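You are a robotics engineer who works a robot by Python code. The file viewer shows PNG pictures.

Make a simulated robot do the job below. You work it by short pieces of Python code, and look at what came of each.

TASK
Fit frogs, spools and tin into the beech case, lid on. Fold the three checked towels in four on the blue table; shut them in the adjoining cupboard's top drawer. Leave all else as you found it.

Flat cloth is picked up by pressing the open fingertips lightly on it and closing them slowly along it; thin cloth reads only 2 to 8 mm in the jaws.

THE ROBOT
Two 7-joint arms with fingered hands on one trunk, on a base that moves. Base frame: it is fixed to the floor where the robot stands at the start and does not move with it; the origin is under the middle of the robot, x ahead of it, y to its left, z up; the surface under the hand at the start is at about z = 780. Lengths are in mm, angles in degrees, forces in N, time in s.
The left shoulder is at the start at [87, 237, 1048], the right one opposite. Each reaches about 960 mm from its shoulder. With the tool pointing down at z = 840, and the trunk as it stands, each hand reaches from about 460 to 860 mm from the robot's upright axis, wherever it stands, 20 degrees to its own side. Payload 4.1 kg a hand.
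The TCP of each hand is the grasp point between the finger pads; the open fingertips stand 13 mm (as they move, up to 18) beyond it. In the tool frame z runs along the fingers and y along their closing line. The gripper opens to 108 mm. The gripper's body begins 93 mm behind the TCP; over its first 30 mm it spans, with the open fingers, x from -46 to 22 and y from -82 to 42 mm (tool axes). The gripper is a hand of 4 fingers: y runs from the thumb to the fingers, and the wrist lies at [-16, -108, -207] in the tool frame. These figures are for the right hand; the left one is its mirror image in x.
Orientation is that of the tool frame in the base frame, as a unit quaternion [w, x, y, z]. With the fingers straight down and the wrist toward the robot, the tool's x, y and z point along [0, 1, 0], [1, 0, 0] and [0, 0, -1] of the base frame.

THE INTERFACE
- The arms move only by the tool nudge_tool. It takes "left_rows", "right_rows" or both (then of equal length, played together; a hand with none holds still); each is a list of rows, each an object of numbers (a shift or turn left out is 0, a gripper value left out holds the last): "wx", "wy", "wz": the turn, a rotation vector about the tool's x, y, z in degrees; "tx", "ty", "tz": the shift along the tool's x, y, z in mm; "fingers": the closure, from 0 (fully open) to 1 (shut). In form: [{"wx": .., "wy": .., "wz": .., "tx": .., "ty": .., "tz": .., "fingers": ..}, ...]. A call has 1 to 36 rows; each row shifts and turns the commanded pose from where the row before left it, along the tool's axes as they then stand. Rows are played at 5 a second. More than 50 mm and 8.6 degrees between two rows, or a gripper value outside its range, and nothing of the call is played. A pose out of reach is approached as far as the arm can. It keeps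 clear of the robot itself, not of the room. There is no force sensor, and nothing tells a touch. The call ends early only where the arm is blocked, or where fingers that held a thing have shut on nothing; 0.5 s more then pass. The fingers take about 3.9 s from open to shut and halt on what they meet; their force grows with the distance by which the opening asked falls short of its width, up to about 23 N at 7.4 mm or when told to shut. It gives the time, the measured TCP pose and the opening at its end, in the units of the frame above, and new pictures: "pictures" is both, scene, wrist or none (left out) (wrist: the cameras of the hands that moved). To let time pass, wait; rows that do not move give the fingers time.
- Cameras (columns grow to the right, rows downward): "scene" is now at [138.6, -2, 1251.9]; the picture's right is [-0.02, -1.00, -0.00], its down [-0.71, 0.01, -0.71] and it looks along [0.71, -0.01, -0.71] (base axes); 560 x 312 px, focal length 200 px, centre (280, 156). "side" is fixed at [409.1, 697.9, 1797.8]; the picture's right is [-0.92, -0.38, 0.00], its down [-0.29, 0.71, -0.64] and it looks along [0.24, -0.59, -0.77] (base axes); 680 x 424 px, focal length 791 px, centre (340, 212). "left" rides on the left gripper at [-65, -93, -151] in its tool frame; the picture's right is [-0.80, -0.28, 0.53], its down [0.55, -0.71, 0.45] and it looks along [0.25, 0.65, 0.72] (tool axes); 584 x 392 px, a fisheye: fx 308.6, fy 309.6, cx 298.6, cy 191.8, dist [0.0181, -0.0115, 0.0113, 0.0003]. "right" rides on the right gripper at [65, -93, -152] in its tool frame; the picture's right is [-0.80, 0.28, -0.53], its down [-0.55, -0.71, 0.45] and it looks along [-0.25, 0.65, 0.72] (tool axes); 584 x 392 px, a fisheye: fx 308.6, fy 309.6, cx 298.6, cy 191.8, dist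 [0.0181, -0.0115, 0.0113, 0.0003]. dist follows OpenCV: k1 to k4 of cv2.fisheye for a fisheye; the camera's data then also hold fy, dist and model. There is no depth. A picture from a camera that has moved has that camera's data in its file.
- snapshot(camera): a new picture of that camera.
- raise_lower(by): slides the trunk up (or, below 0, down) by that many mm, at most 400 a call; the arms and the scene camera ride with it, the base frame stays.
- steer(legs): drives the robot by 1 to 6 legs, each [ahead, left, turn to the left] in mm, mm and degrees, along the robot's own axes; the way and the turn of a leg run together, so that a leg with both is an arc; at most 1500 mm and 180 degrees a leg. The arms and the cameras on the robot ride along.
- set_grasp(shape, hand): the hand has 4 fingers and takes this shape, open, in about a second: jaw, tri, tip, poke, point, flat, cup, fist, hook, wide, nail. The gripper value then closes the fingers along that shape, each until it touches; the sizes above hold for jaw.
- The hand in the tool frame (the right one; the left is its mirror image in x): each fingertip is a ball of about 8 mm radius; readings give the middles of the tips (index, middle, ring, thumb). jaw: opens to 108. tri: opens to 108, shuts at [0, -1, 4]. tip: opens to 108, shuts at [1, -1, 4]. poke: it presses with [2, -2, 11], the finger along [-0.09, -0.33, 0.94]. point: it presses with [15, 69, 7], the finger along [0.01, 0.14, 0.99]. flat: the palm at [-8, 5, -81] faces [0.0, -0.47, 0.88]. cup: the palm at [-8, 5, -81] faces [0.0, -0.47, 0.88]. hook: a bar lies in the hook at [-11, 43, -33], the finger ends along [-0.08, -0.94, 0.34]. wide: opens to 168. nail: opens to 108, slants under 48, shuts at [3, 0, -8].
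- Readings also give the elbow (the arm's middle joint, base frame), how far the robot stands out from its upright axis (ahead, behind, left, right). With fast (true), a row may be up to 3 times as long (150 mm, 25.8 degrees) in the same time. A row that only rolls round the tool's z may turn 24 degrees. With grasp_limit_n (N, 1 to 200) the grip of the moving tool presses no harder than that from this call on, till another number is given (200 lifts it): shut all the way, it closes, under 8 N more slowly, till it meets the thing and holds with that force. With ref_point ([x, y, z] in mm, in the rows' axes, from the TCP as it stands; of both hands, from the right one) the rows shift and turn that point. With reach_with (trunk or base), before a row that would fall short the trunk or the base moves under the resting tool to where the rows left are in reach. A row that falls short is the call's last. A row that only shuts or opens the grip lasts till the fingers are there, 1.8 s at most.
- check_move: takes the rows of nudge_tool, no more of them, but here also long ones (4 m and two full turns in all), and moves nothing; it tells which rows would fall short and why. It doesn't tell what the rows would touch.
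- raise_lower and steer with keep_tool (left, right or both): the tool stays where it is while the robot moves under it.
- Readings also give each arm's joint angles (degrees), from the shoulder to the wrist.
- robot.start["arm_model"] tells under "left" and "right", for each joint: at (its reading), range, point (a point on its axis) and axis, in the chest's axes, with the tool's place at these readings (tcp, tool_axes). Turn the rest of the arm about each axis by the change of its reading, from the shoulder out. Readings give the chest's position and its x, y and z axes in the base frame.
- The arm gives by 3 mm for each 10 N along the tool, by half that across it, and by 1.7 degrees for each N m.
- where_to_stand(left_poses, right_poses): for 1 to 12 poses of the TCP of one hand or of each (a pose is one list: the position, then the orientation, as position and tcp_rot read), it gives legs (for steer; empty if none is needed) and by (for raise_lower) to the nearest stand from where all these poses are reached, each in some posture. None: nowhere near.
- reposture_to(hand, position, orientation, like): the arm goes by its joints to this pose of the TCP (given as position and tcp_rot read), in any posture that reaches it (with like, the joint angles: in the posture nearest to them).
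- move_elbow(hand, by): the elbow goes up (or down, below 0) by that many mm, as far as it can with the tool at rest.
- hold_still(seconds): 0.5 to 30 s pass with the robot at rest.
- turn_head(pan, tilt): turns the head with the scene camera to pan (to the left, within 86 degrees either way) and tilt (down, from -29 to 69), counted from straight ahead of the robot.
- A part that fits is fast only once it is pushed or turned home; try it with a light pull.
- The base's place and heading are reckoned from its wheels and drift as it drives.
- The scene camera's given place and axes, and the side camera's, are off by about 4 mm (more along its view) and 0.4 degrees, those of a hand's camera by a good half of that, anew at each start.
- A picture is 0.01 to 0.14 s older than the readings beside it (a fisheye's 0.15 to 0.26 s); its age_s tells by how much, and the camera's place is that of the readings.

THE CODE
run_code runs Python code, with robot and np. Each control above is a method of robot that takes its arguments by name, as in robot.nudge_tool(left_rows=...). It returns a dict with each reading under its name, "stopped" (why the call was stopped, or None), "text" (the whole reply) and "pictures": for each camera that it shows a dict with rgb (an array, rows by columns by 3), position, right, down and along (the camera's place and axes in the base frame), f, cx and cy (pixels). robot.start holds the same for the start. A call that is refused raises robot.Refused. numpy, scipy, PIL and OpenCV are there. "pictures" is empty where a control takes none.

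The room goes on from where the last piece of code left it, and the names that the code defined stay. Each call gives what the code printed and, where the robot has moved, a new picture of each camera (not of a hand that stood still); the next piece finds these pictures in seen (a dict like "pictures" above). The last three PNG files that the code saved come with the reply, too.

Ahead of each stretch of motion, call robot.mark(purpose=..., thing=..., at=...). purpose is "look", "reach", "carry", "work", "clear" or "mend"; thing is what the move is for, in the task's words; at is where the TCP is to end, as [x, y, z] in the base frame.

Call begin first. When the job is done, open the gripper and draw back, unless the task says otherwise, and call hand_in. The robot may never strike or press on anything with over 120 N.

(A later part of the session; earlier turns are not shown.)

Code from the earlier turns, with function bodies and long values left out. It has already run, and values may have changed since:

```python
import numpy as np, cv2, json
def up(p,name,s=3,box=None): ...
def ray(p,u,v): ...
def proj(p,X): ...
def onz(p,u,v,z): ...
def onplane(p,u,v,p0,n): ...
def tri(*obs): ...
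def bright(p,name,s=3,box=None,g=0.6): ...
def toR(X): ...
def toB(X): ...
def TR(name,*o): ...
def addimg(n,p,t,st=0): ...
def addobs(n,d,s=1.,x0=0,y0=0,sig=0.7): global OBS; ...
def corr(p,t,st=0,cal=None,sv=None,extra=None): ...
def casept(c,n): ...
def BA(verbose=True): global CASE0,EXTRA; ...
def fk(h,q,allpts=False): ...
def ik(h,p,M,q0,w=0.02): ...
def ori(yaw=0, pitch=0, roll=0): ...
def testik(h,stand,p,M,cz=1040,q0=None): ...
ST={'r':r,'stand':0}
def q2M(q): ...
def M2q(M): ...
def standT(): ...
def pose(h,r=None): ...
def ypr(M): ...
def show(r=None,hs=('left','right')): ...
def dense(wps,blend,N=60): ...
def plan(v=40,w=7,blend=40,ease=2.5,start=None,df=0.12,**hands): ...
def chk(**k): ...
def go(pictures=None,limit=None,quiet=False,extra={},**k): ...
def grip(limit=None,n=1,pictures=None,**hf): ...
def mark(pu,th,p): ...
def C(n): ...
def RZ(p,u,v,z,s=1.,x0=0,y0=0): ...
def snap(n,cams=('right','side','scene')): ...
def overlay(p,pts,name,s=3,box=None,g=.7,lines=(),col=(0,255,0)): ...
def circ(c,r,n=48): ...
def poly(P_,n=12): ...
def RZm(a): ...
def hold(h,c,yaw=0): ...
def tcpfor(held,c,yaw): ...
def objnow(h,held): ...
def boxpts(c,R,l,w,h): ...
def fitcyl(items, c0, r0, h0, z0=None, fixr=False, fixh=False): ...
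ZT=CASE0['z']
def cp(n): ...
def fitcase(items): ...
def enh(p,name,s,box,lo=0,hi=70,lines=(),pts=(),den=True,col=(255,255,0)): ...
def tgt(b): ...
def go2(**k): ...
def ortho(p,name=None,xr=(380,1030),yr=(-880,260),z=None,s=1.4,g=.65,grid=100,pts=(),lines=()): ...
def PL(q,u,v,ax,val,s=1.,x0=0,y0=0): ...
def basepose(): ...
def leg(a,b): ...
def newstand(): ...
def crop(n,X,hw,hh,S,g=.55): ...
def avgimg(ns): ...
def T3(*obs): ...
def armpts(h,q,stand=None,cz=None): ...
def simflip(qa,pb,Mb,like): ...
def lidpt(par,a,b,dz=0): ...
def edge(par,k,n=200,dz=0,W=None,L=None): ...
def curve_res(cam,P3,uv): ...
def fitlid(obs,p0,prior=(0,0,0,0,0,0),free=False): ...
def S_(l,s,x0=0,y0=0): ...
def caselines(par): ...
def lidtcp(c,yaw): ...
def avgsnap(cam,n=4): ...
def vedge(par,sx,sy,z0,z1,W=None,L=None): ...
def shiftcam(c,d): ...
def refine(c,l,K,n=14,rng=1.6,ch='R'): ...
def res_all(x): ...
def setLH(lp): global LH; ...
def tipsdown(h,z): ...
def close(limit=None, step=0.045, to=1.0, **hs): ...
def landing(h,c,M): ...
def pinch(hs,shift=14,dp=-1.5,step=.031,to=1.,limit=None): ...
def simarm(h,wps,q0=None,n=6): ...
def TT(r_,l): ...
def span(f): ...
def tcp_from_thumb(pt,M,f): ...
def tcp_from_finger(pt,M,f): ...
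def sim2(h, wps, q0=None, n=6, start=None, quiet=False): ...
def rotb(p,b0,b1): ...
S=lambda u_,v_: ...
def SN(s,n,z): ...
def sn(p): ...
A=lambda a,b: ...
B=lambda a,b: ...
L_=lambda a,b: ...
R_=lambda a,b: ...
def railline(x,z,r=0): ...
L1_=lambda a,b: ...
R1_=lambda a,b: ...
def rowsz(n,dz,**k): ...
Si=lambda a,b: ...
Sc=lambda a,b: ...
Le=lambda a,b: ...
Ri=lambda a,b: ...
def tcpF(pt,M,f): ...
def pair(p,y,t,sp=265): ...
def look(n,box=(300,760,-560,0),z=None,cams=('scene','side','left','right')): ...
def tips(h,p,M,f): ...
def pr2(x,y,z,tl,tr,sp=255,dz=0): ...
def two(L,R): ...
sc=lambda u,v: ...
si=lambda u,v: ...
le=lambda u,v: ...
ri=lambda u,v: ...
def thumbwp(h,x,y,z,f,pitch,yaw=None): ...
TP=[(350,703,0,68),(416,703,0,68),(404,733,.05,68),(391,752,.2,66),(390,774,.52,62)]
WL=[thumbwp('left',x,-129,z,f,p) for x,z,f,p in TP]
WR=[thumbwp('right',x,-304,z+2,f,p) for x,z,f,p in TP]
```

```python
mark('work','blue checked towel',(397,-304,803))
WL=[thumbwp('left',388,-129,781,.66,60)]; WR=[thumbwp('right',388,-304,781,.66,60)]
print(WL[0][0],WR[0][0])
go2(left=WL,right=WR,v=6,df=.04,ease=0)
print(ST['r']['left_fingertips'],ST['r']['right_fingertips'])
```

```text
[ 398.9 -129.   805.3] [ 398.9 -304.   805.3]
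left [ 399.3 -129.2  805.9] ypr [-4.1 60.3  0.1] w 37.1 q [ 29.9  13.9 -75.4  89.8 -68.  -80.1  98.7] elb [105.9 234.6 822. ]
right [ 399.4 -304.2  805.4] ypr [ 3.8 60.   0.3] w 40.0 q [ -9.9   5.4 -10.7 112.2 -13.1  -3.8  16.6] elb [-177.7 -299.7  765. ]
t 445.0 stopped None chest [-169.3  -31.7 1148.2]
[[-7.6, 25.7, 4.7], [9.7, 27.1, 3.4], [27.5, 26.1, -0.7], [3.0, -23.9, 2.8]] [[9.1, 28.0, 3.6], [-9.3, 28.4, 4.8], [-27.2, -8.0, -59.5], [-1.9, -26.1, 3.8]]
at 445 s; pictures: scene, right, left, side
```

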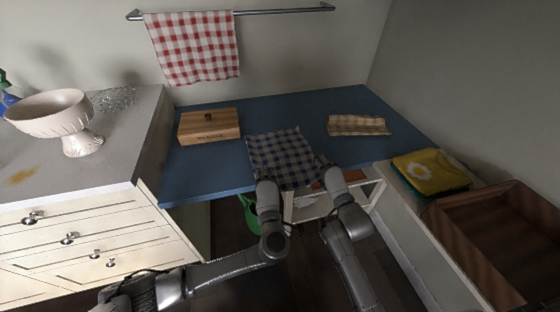

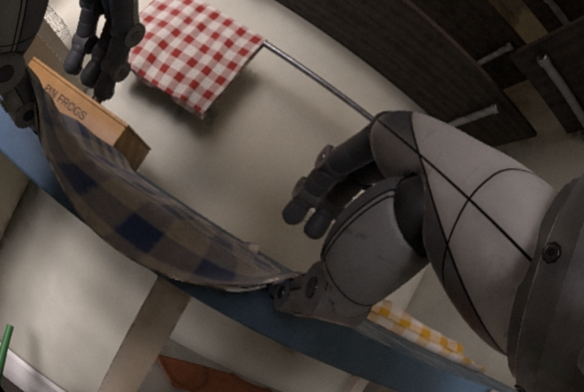

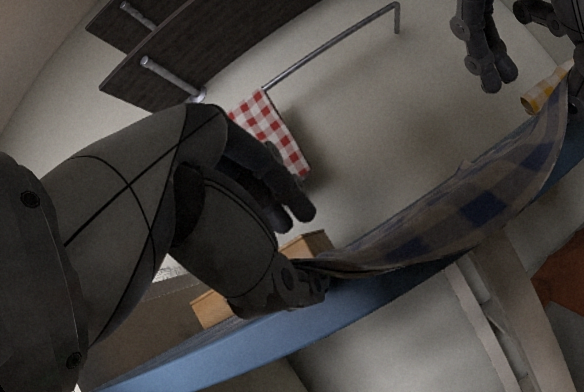

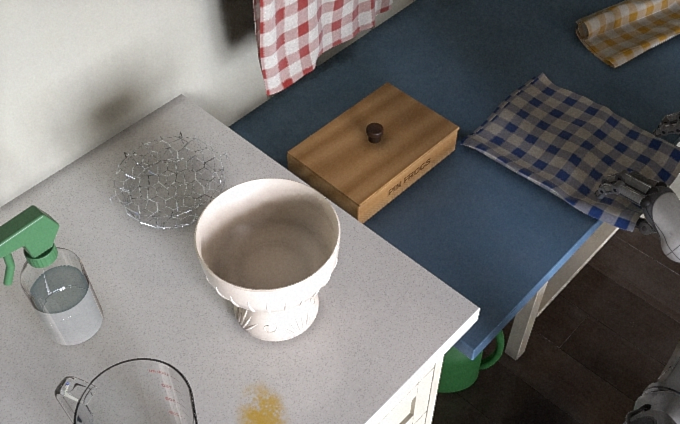

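```python
go2(left=[((398,-129,800),ori(-4,58,0),1.)],right=[((398,-304,800),ori(4,58,0),1.)],v=6,df=.05,ease=0,limit=200)
print(ST['r']['left_fingertips'],ST['r']['right_fingertips'])
look('k2')
bright(C('k2si'),'a.png',7,(560,120,680,260),.7)
bright(C('k2le'),'b.png',2.4,None,.55)
bright(C('k2ri'),'c.png',2.4,None,.55)
```

```text
left [ 397.7 -129.   799.4] ypr [-3.7 57.8 -0.3] w 7.7 q [ 29.6  13.8 -75.4  90.5 -65.8 -80.1  97.8] elb [104.  233.9 821. ]
right [ 397.3 -303.7  799.4] ypr [ 4.  57.6  0. ] w 3.2 q [-10.    6.1 -11.3 112.9 -13.2  -6.8  17. ] elb [-179.1 -304.5  766. ]
t 446.9 stopped None chest [-169.3  -31.6 1148.5]
[[-8.7, 6.0, 4.4], [9.9, 4.1, 4.4], [27.7, 3.6, 0.9], [1.7, -20.1, 3.7]] [[10.4, 3.7, 4.9], [-8.7, 3.9, 4.5], [-26.1, -7.4, -59.5], [0.2, -17.6, 2.6]]
at 448 s; pictures: scene, right, left, side, a.png, b.png, c.png
```

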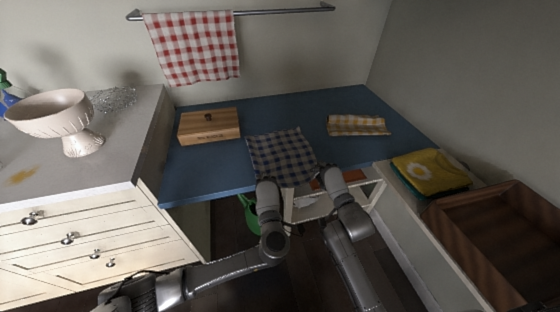

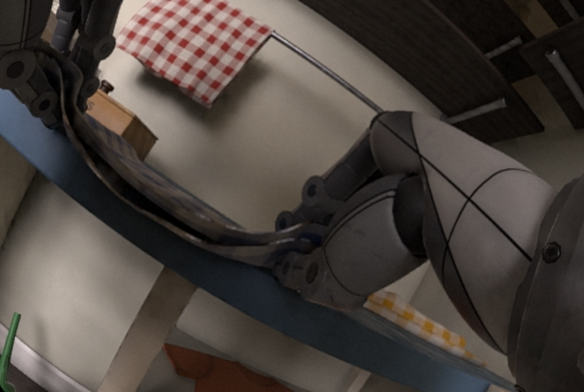

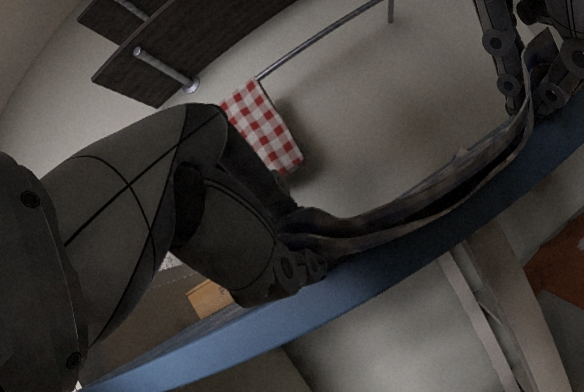

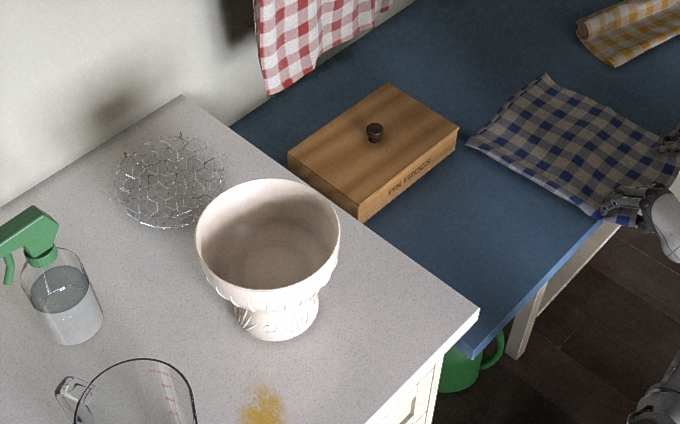

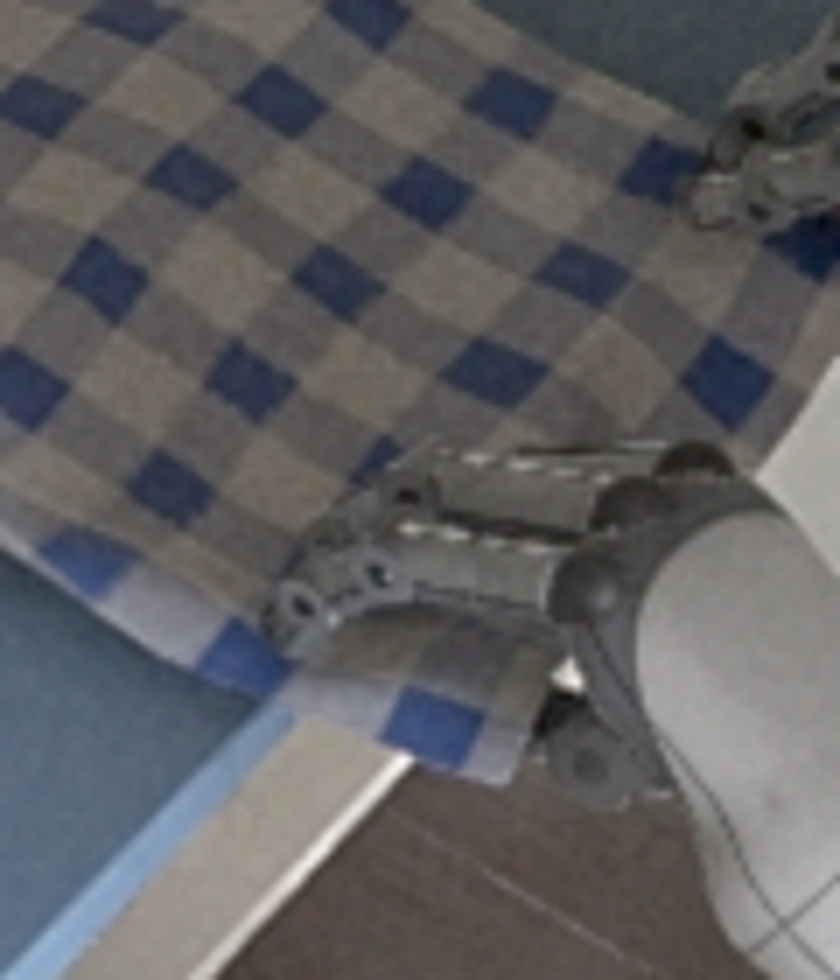

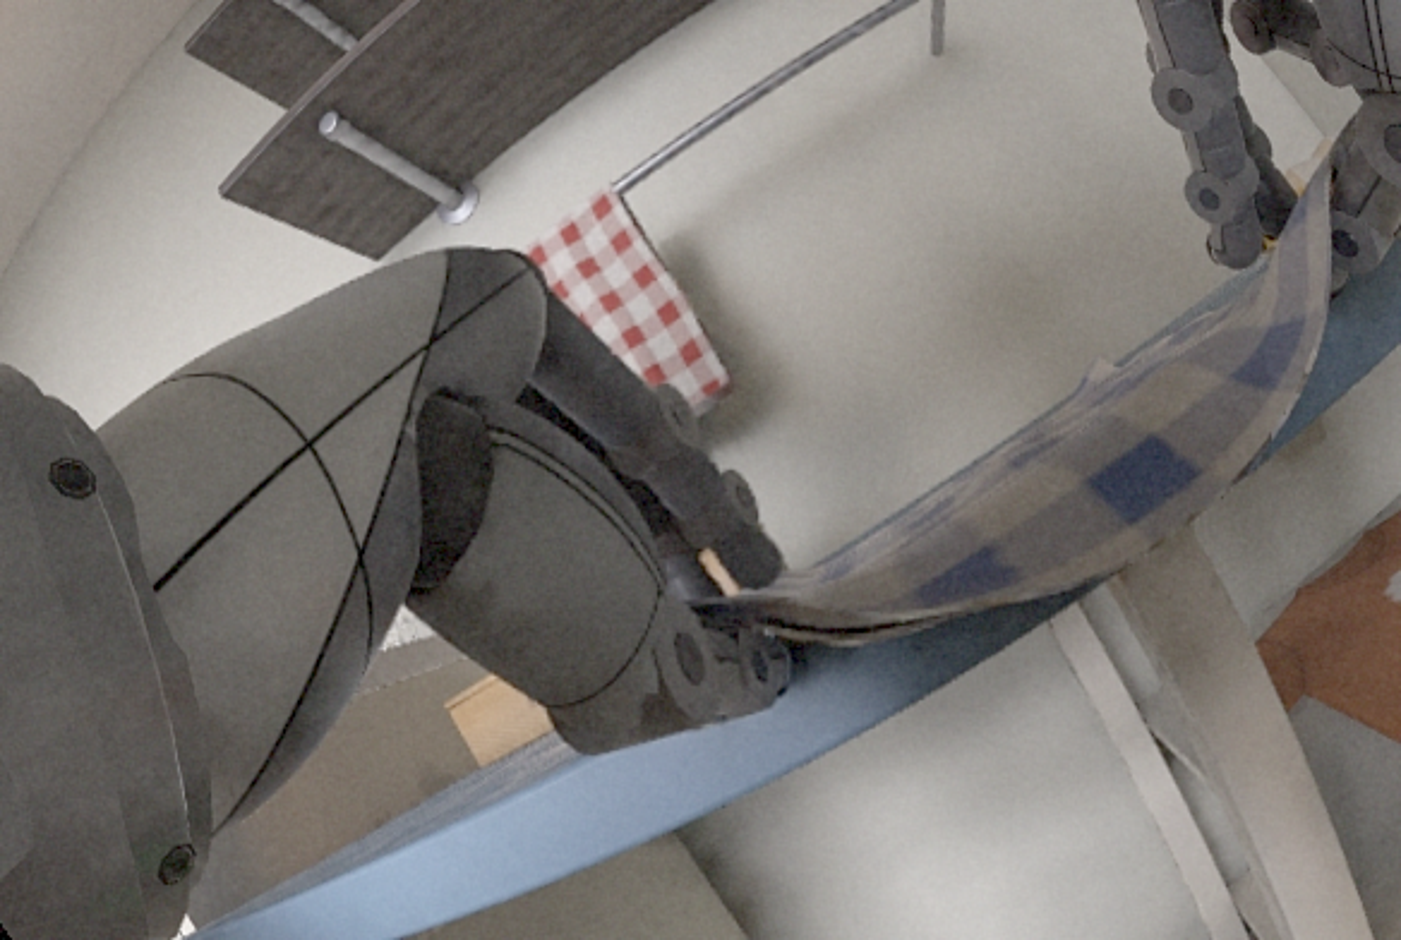

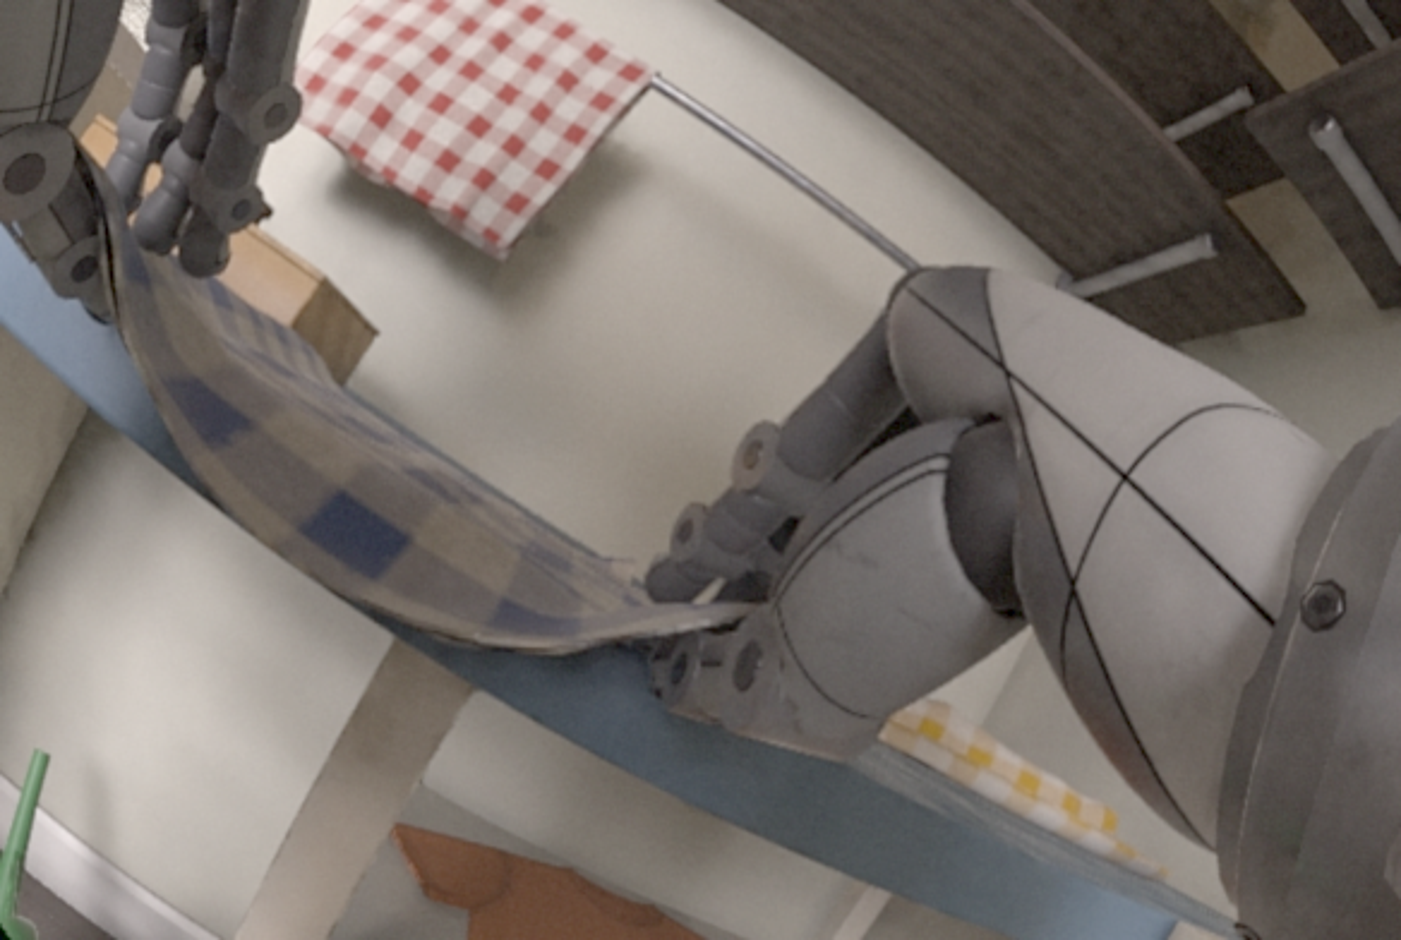

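```python
r=robot.hold_still(seconds=.5) if False else None
def sbs(x,y,z,pitch,sp=175,dx=0,dz=0,f=None,toe=4):
    # y: left hand's Y'
    return (np.array([x+dx,y,z+dz],float),ori(-toe,pitch,0),f),(np.array([x,y-sp,z],float),ori(toe,pitch,0),f)
W=[sbs(402,-129,850,56),sbs(435,-110,985,46),sbs(425,60,1085,38),sbs(415,165,1088,36)]
W2=[sbs(430,165,1062,36),sbs(500,165,1015,36),sbs(610,165,905,34),sbs(540,165,880,38),sbs(475,165,812,42)]
simarm('left',[w[0][:2] for w in W+W2]);simarm('right',[w[1][:2] for w in W+W2])
rows,path=plan(left=[w[0] for w in W+W2],right=[w[1] for w in W+W2],v=45)
print(len(rows['left_rows']),robot.check_move(**{a:b[:36] for a,b in rows.items()})['text'][:300])
```

```text
left [ 402. -129.  850.] q [ 31.  14. -73.  98. -60. -81.  89.] e 0.0 el [131. 230. 829.] wr [172. -97. 876.]
left [ 435. -110.  985.] q [ 41.  12. -59. 114. -36. -91.  65.] e 0.0 el [191. 205. 874.] wr [ 213.  -78. 1051.]
left [ 425.   60. 1085.] q [  42.   27.  -36.  140.   -9. -105.   49.] e 0.0 el [213. 300. 917.] wr [ 214.   91. 1181.]
left [ 415.  165. 1088.] q [  47.  -20.   18.  141.  -20. -105.  -22.] e 5.5 el [167.  22. 911.] wr [ 213.  193. 1196.]
left [ 430.  165. 1062.] q [ 41. -20.  16. 140. -16. -98. -21.] e 0.0 el [143.  32. 883.] wr [ 222.  196. 1166.]
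left [ 500.  165. 1015.] q [ 37. -19.  19. 128. -11. -83. -20.] e 0.0 el [129.  42. 867.] wr [ 292.  196. 1119.]
left [610. 165. 905.] q [ 36. -16.  24. 102.  -6. -59. -19.] e 0.0 el [136.  69. 859.] wr [ 406.  196. 1016.]
left [540. 165. 880.] q [ 23. -20.  19. 115.  -3. -57. -22.] e 0.0 el [ 62.  58. 823.] wr [329. 196. 977.]
left [475. 165. 812.] q [  4. -20.  10. 119.   4. -43. -25.] e 0.0 el [-39.  71. 791.] wr [258. 196. 893.]
right [ 402. -304.  850.] q [ -8.   9. -13. 119. -13. -18.  19.] e 0.0 el [-148. -328.  769.] wr [ 172. -336.  876.]
right [ 435. -285.  985.] q [ 14.  17. -15. 133.  -5. -61.  23.] e 0.0 el [  -2. -383.  800.] wr [ 213. -317. 1051.]
right [ 425. -115. 1085.] q [ 40.   0. -29. 130. -18. -97.  26.] e 0.0 el [ 147. -249.  869.] wr [ 214. -146. 1182.]
right [ 415.  -10. 1088.] q [  45.   -9.  -38.  120.  -27. -100.   33.] e 0.0 el [ 155. -180.  891.] wr [ 208.  -41. 1192.]
right [ 430.  -10. 1062.] q [ 42.  -8. -39. 117. -27. -95.  35.] e 0.0 el [ 145. -193.  877.] wr [ 223.  -41. 1166.]
right [ 500.  -10. 1015.] q [ 41.  -4. -37. 105. -24. -81.  39.] e 0.0 el [ 146. -215.  873.] wr [ 293.  -41. 1119.]
right [610. -10. 905.] q [ 43.  -3. -35.  78. -24. -57.  50.] e 0.0 el [ 159. -224.  883.] wr [ 406.  -40. 1016.]
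right [540. -10. 880.] q [ 32.  -2. -40.  89. -34. -58.  52.] e 0.0 el [ 100. -238.  834.] wr [329. -41. 977.]
right [475. -10. 812.] q [ 19.   0. -46.  91. -50. -51.  63.] e 0.0 el [  24. -256.  793.] wr [258. -41. 893.]
23 every row is in reach
left fingertips at the last pose, as now bent (base frame): [[501.0, -20.0, 810.0], [509.0, -2.0, 810.0], [515.0, 15.0, 813.0], [495.0, -7.0, 802.0]]
right fingertips at the last pose, as now bent (base frame): [[447.0, -166.0, 809.0], [440.0, -184.0, 809.0], [385.0, -186.0, 86
at 448 s; pictures: scene, side
```

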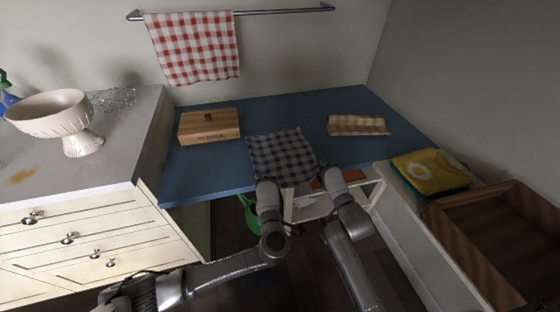

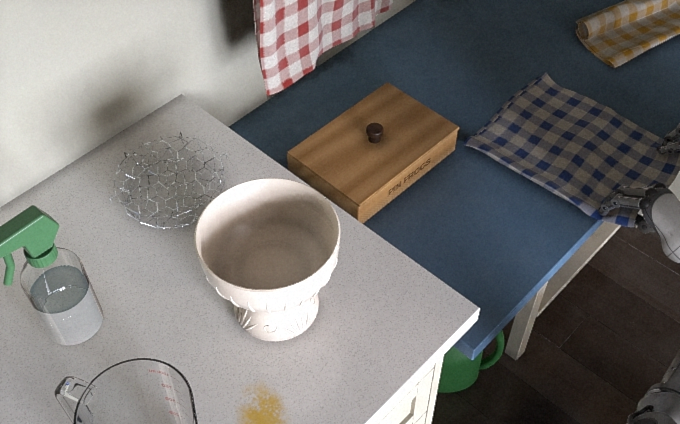

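```python
mark('carry','blue checked towel',(425,-10,1090))
W=[sbs(404,-129,850,56),sbs(450,-118,975,47),sbs(505,-30,1075,40),sbs(520,72,1092,38)]
simarm('left',[w[0][:2] for w in W]);simarm('right',[w[1][:2] for w in W])
go2(left=[w[0] for w in W],right=[w[1] for w in W],v=[18,28,30,24],blend=35)
print(ST['r']['left_fingertips'],ST['r']['right_fingertips'])
if not ST['r']['stopped']:
    b=basepose(); r=robot.steer(legs=[leg(b,b+np.array((-93,93,0.)))]);ST['r']=r;newstand(); print(basepose(),r['stopped']); show()
look('k3')
bright(C('k3si'),'a.png',3,(330,40,680,400),.7)
bright(C('k3sc'),'b.png',4,(150,30,450,270),.7)
a=np.concatenate([np.asarray(C('k3le')['rgb']),np.asarray(C('k3ri')['rgb'])],1)
bright({'rgb':a},'c.png',1.4,None,.6)
```

```text
left [ 404. -129.  850.] q [ 31.  14. -73.  98. -60. -81.  89.] e 0.0 el [132. 230. 830.] wr [174. -97. 876.]
left [ 450. -118.  975.] q [ 41.  13. -60. 111. -37. -88.  68.] e 0.0 el [193. 205. 876.] wr [ 227.  -86. 1037.]
left [ 505.  -30. 1075.] q [ 49.  21. -42. 119. -13. -93.  55.] e 0.0 el [242. 245. 937.] wr [ 291.    1. 1164.]
left [ 520.   72. 1092.] q [ 45.  31. -31. 125.  -1. -90.  50.] e 0.0 el [226. 321. 944.] wr [ 309.  103. 1188.]
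right [ 404. -304.  850.] q [ -7.   9. -13. 119. -13. -18.  19.] e 0.0 el [-145. -328.  769.] wr [ 174. -336.  876.]
right [ 450. -293.  975.] q [ 14.  17. -14. 129.  -5. -56.  23.] e 0.0 el [  -5. -386.  799.] wr [ 227. -325. 1037.]
right [ 505. -205. 1075.] q [ 38.  12. -19. 122.  -5. -81.  26.] e 0.0 el [ 148. -332.  874.] wr [ 291. -236. 1164.]
right [ 520. -103. 1092.] q [ 47.   3. -26. 113. -13. -86.  31.] e 0.0 el [ 183. -262.  904.] wr [ 309. -134. 1189.]
left [ 520.5   71.  1093.2] ypr [-3.9 37.7 -0.1] w 0.0 q [ 47.2  31.3 -31.4 125.8  -0.8 -91.5  50.5] elb [214.8 323.2 951. ]
right [ 518.7 -103.3 1091.8] ypr [ 3.9 38.   0.1] w 0.0 q [ 51.   13.6 -33.4 116.3  -7.6 -88.3  43. ] elb [ 188.2 -319.5  932. ]
t 453.8 stopped None chest [-167.1  -30.7 1148.1]
[[-10.0, 0.0, 4.0], [8.4, 0.7, 3.8], [28.3, 0.6, 0.7], [0.0, -12.4, 2.8]] [[11.0, 0.2, 4.7], [-9.7, -1.2, 2.7], [-27.2, -3.8, -71.1], [0.9, -10.5, 2.6]]
[-266.9   63.    -4. ] None
left [ 425.3  165.8 1092.6] ypr [-4.  37.9  0.2] w 0.0 q [ 47.1  31.3 -31.5 125.8  -1.1 -91.4  50.5] elb [118.9 417.6 951. ]
right [ 424.1   -8.2 1091.3] ypr [ 4.2 38.  -0.2] w 0.0 q [ 51.   13.6 -33.5 116.2  -7.6 -88.3  42.8] elb [  93.5 -225.6  932. ]
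t 455.8 stopped None chest [-262.    62.6 1148.1]
at 457 s; pictures: scene, right, left, side, a.png, b.png, c.png
```

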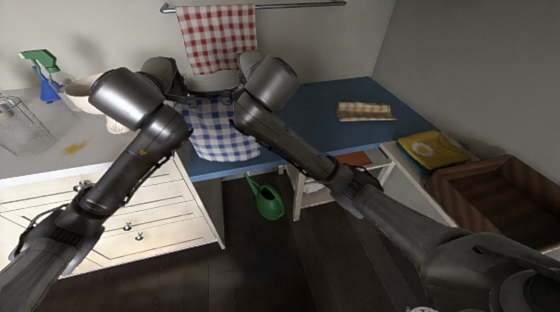

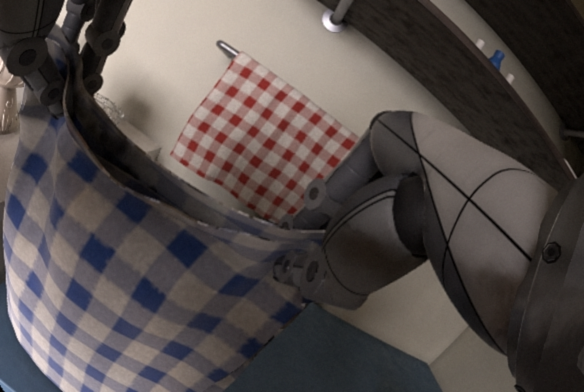

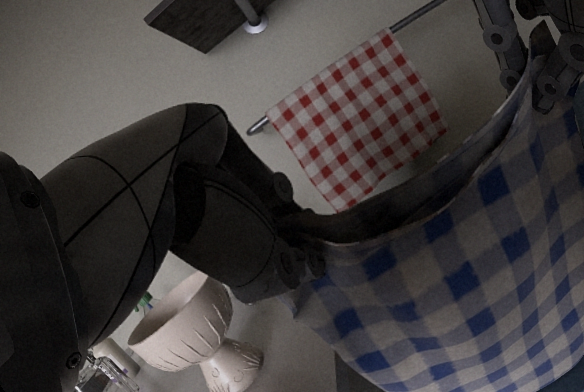

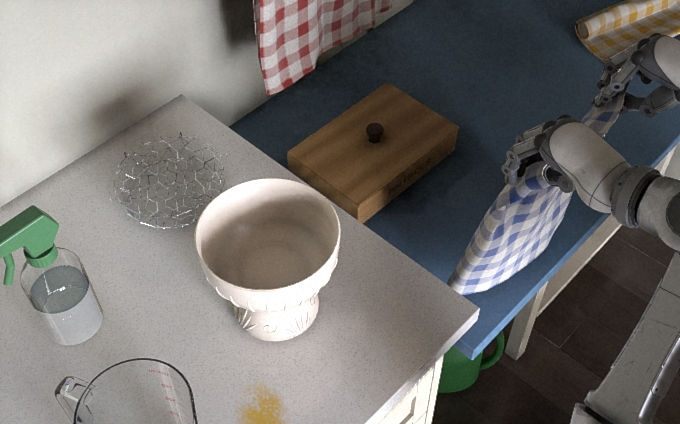

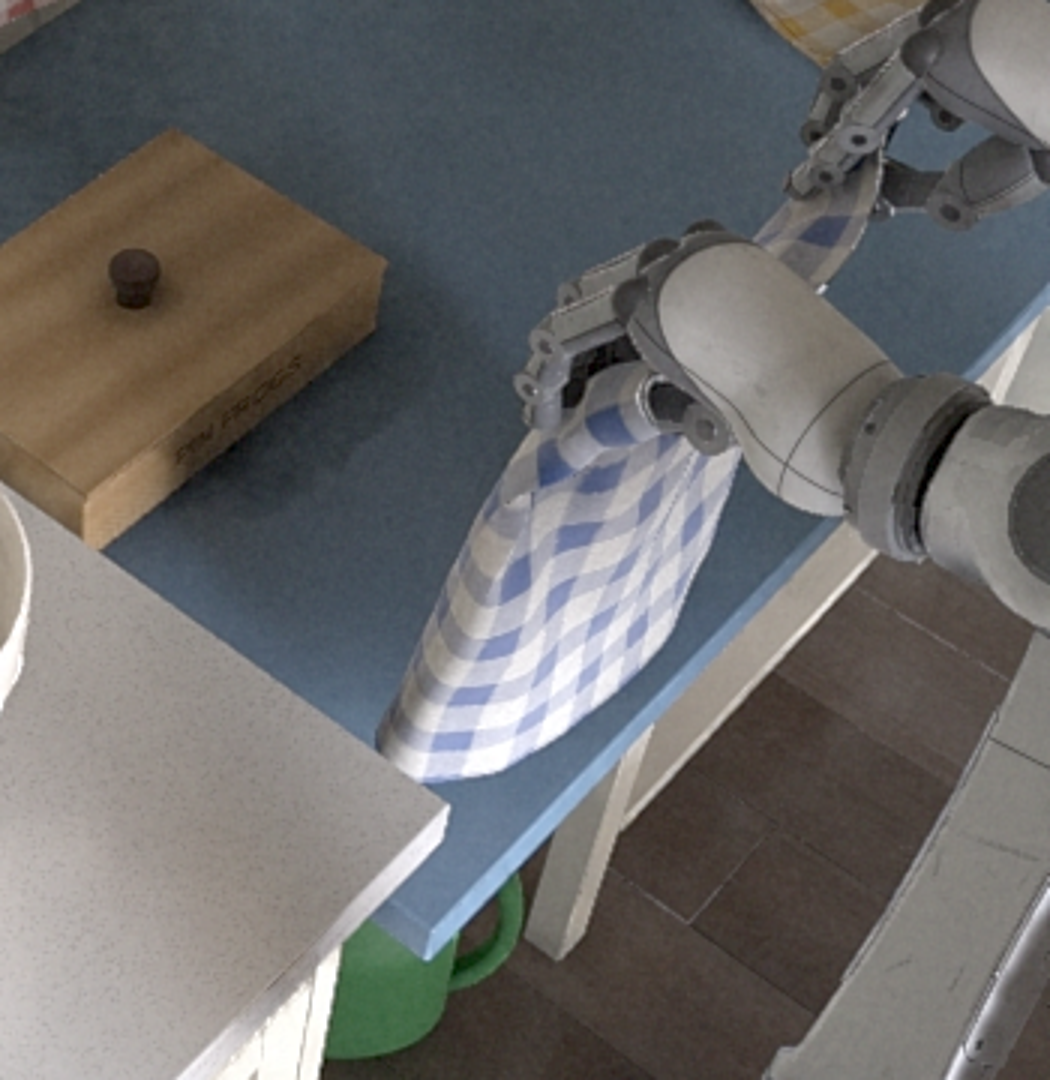

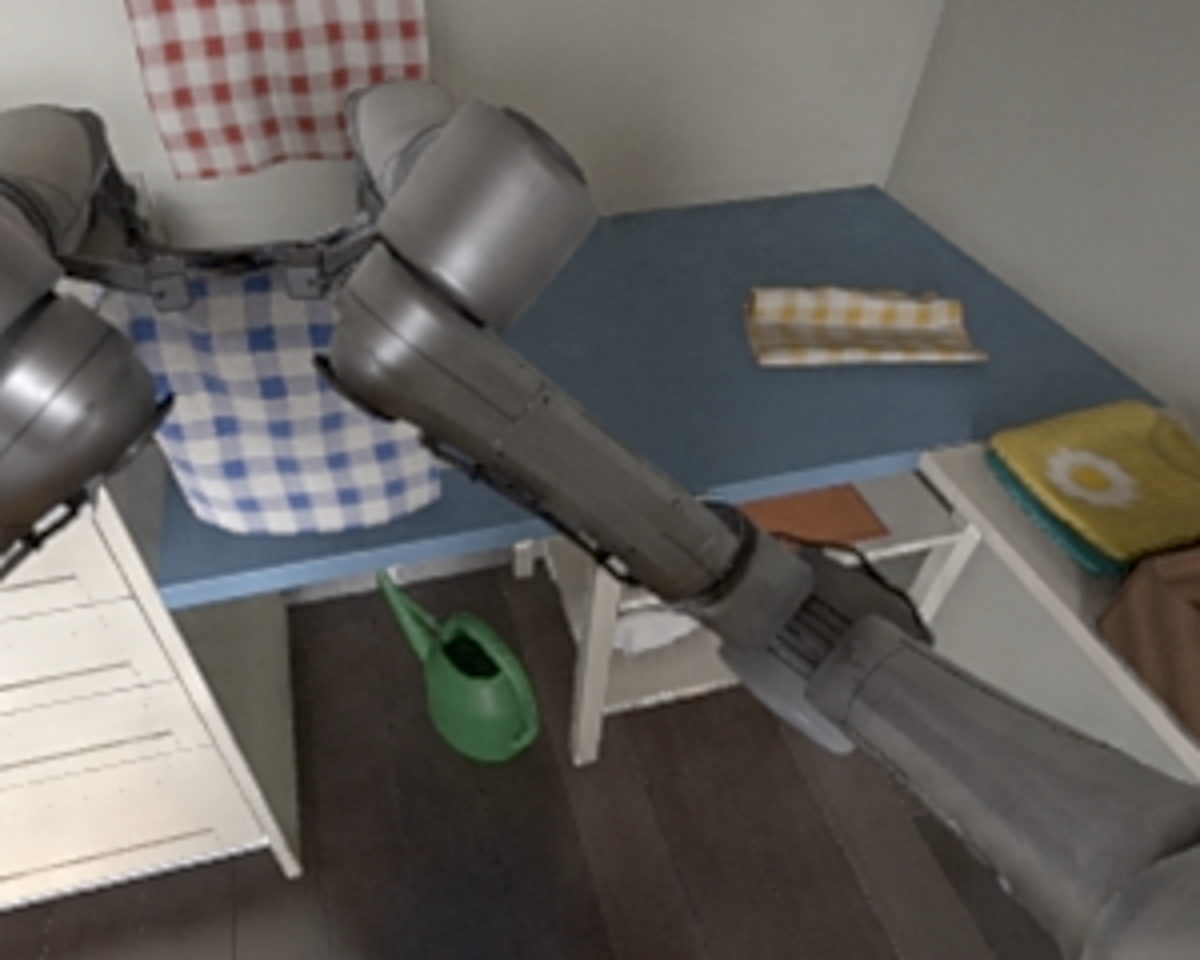

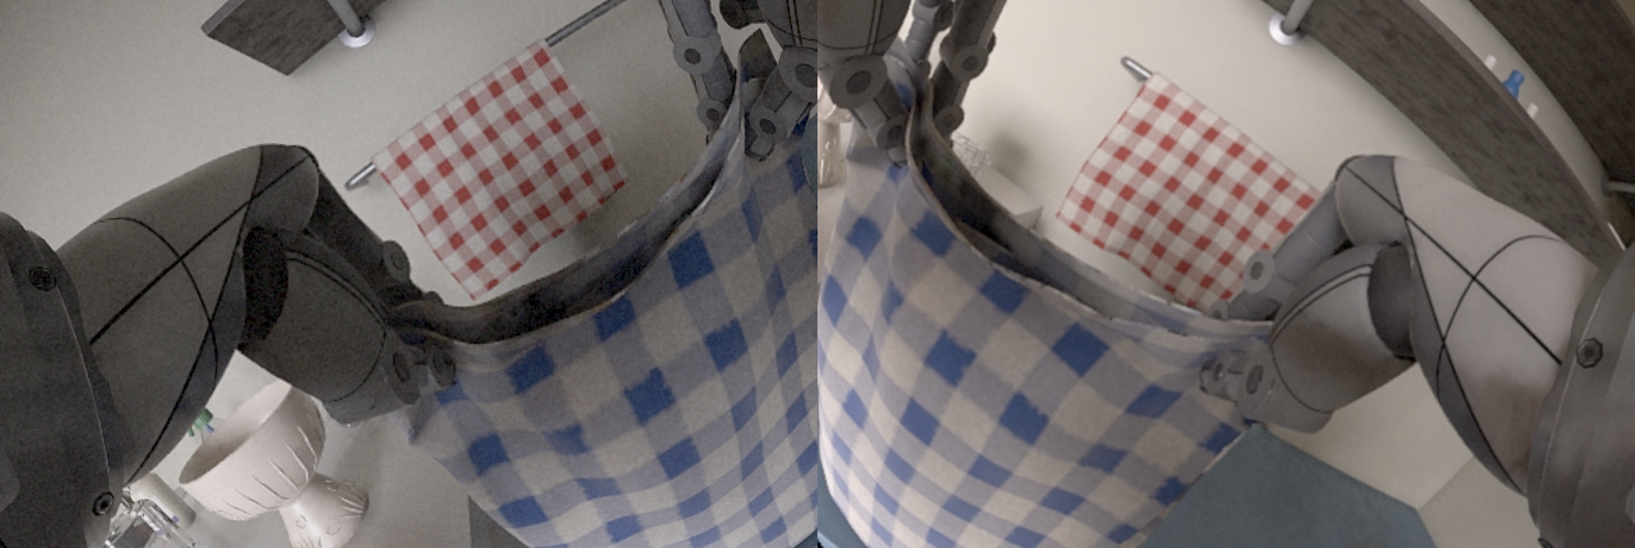

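```python
si=lambda u,v:('k3si',u,v,3,330,40); sc=lambda u,v:('k3sc',u,v,4,150,30)
for a,b in [((385,752),(190,510)),((470,778),(250,531)),((560,737),(320,532)),((668,637),(440,497)),((450,742),(234,497)),((525,715),(292,503))]:
    print(T3(si(*a),sc(*b)))
print('table corner',T3(si(428,935),sc(160,587)),RZ(C('k3si'),428,935,ZT,3,330,40),RZ(C('k3sc'),160,587,ZT,4,150,30))
```

```text
(array([467.2, 201. , 816.8]), [8.2, 8.2])
(array([444.4, 157.1, 786.5]), [1.7, 1.7])
(array([431.4,  94.9, 777. ]), [5.8, 5.8])
(array([437.7, -17.4, 773.4]), [20.7, 20.7])
(array([456.6, 165.1, 819.5]), [4.3, 4.3])
(array([444.6, 115.5, 807.6]), [7.0, 7.0])
table corner (array([406.3, 240. , 775.2]), [0.5, 0.5]) [404.8 243.7 782.6] [398.9 237.6 782.6]
at 457 s; pictures: none, as the robot has not moved
```

```python
mark('work','blue checked towel',(606,-14,910))
W=[sbs(390,162,1096,32),sbs(412,161,1079,31),sbs(482,161,1038,32),sbs(540,161,975,33),sbs(606,161,910,34)]
simarm('left',[w[0][:2] for w in W]);simarm('right',[w[1][:2] for w in W])
go2(left=[w[0] for w in W],right=[w[1] for w in W],v=[14,14,18,20,18],blend=15)
look('k4')
bright(C('k4si'),'a.png',3,(330,40,680,400),.7)
bright(C('k4sc'),'b.png',6,(130,70,330,220),.7)
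a=np.concatenate([np.asarray(C('k4le')['rgb']),np.asarray(C('k4ri')['rgb'])],1)
bright({'rgb':a},'c.png',1.4,None,.6)
```

```text
left [ 390.  162. 1096.] q [  48.   30.  -31.  130.    5. -102.   50.] e 0.0 el [144. 406. 956.] wr [ 190.  192. 1214.]
left [ 412.  161. 1079.] q [ 47.  30. -31. 126.   5. -97.  50.] e 0.0 el [140. 408. 951.] wr [ 214.  191. 1201.]
left [ 482.  161. 1038.] q [ 46.  29. -33. 112.   2. -82.  50.] e 0.0 el [134. 408. 942.] wr [ 282.  191. 1156.]
left [540. 161. 975.] q [ 44.  28. -35.  98.  -2. -67.  52.] e 0.0 el [126. 398. 927.] wr [ 338.  191. 1090.]
left [606. 161. 910.] q [ 46.  23. -36.  78.  -7. -50.  56.] e 0.0 el [133. 370. 924.] wr [ 402.  191. 1021.]
right [ 390.  -13. 1096.] q [ 51.  13. -32. 120.  -3. -99.  41.] e 0.0 el [ 115. -220.  936.] wr [ 190.  -43. 1214.]
right [ 412.  -14. 1079.] q [ 51.  13. -32. 116.  -2. -95.  41.] e 0.0 el [ 113. -223.  933.] wr [ 214.  -44. 1201.]
right [ 482.  -14. 1038.] q [ 50.  13. -33. 103.  -3. -79.  43.] e 0.0 el [ 110. -226.  930.] wr [ 282.  -44. 1156.]
right [540. -14. 975.] q [ 49.  12. -34.  88.  -6. -64.  46.] e 0.0 el [ 104. -220.  922.] wr [ 338.  -44. 1090.]
right [606. -14. 910.] q [ 51.   9. -35.  66. -11. -46.  51.] e 0.0 el [ 114. -194.  932.] wr [ 402.  -44. 1021.]
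left [605.5 160.9 909.8] ypr [-3.9 34.  -0.2] w 0.0 q [ 45.9  23.4 -34.3  80.1  -7.5 -51.5  54.2] elb [114.2 370.  923. ]
right [605.1 -14.7 910.4] ypr [ 3.8 33.9  0.1] w 0.0 q [ 52.9  11.2 -37.3  68.7  -9.9 -47.7  53.3] elb [ 100.1 -206.   938. ]
t 462.6 stopped None chest [-261.3   62.8 1148.1]
at 463 s; pictures: scene, right, left, side, a.png, b.png, c.png
```

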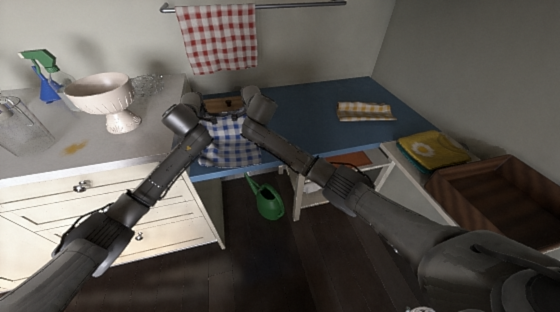

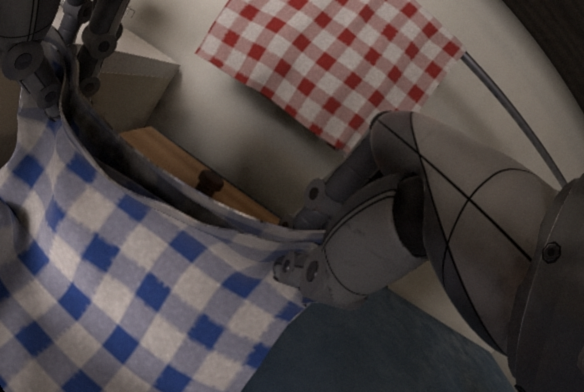

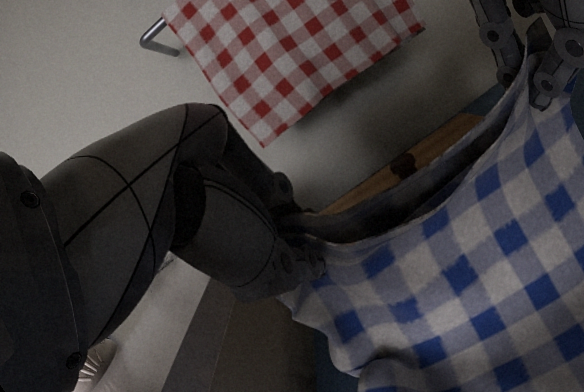

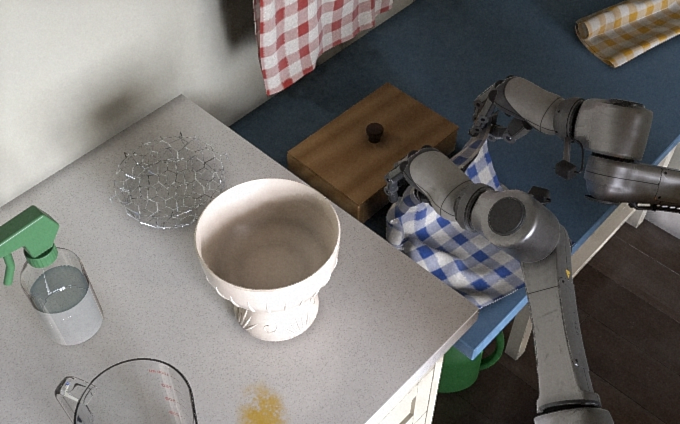

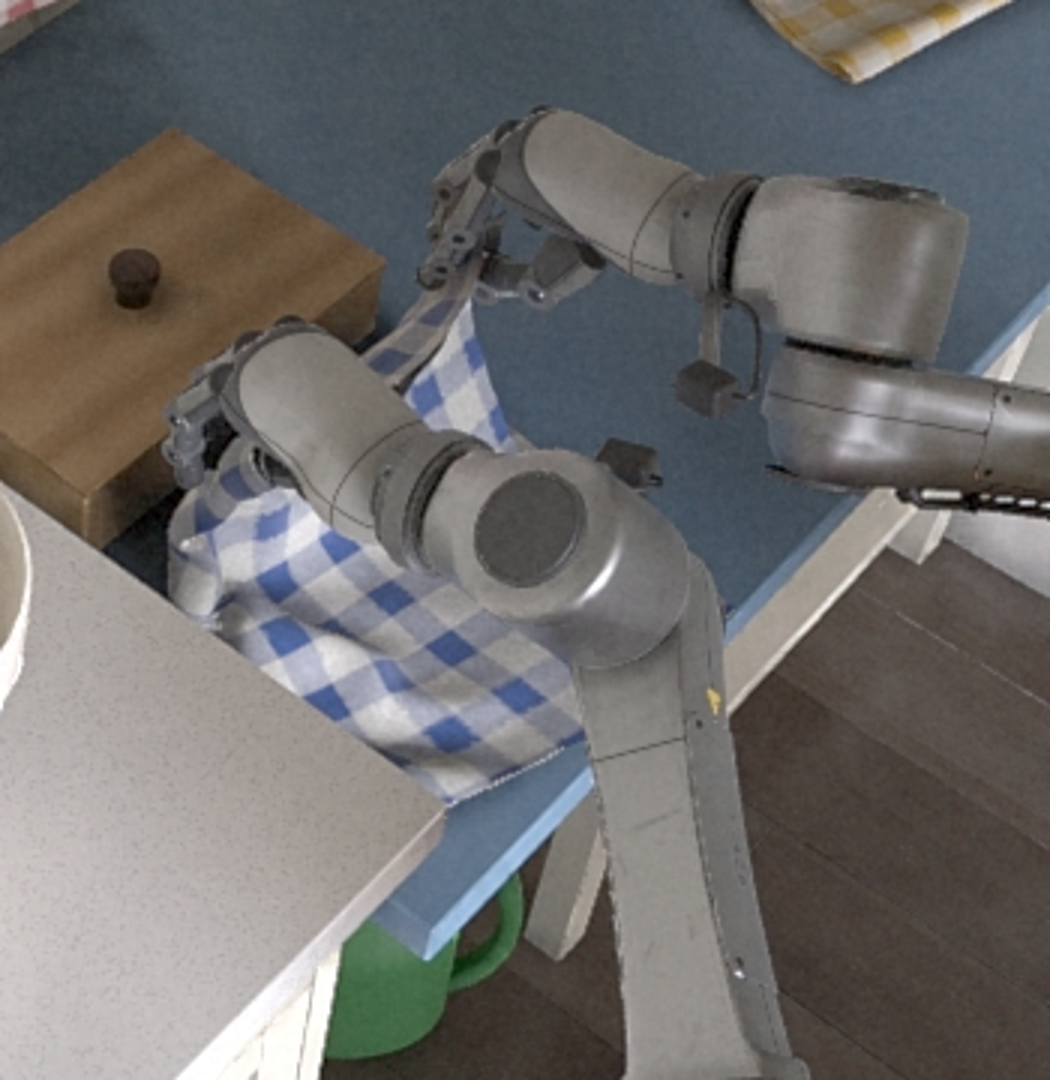

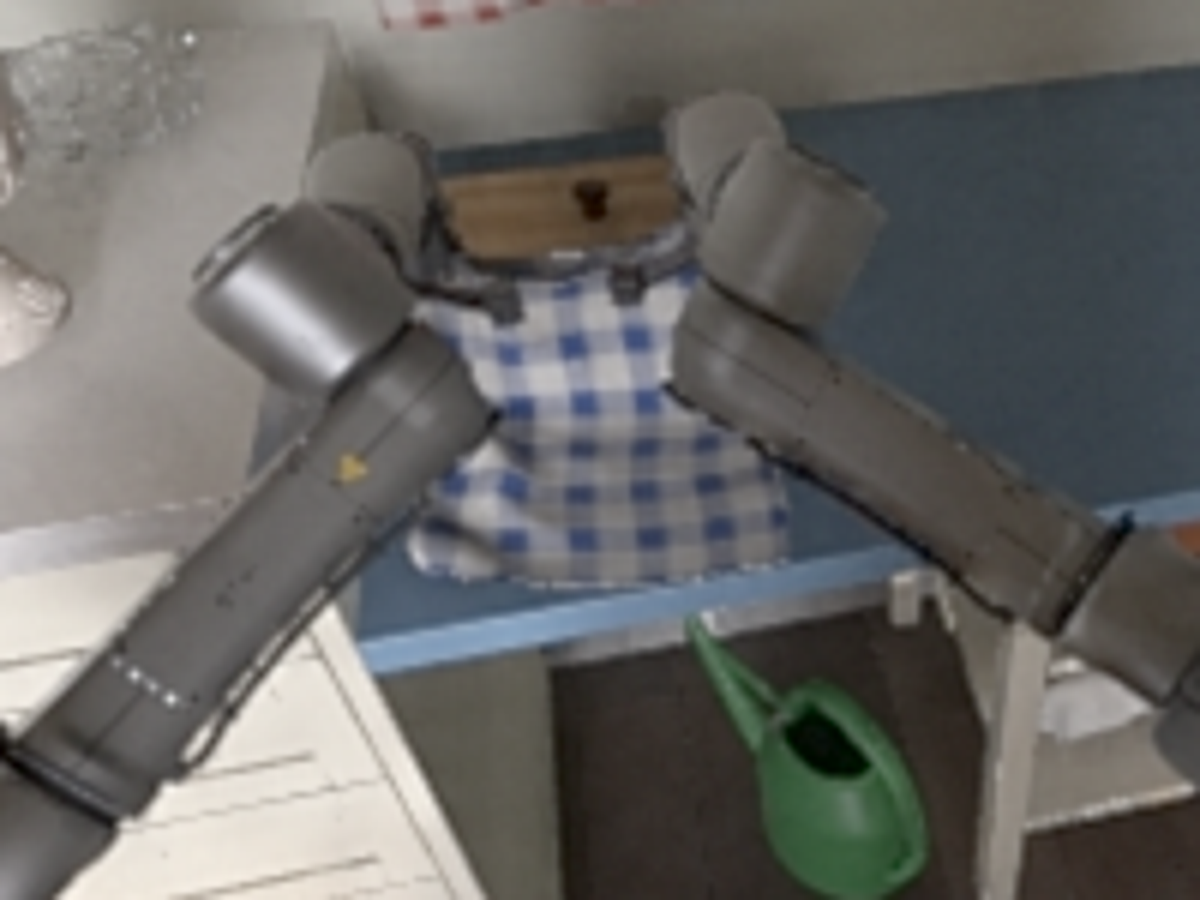

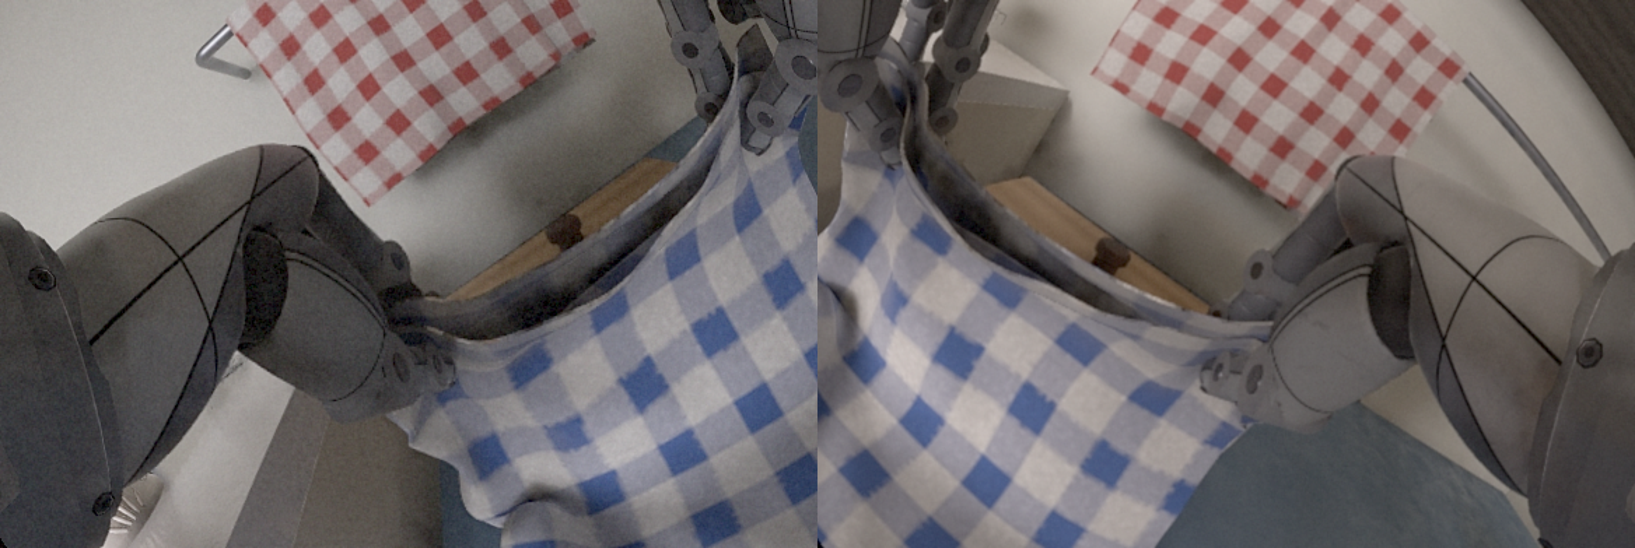

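```python
ortho(C('k4sc'),'a.png',(360,700),(-120,280),ZT+4,2.6,.7,50)
ortho(C('k4si'),'b.png',(360,700),(-120,280),ZT+4,2.6,.7,50)
```

```text
at 463 s; pictures: a.png, b.png
```

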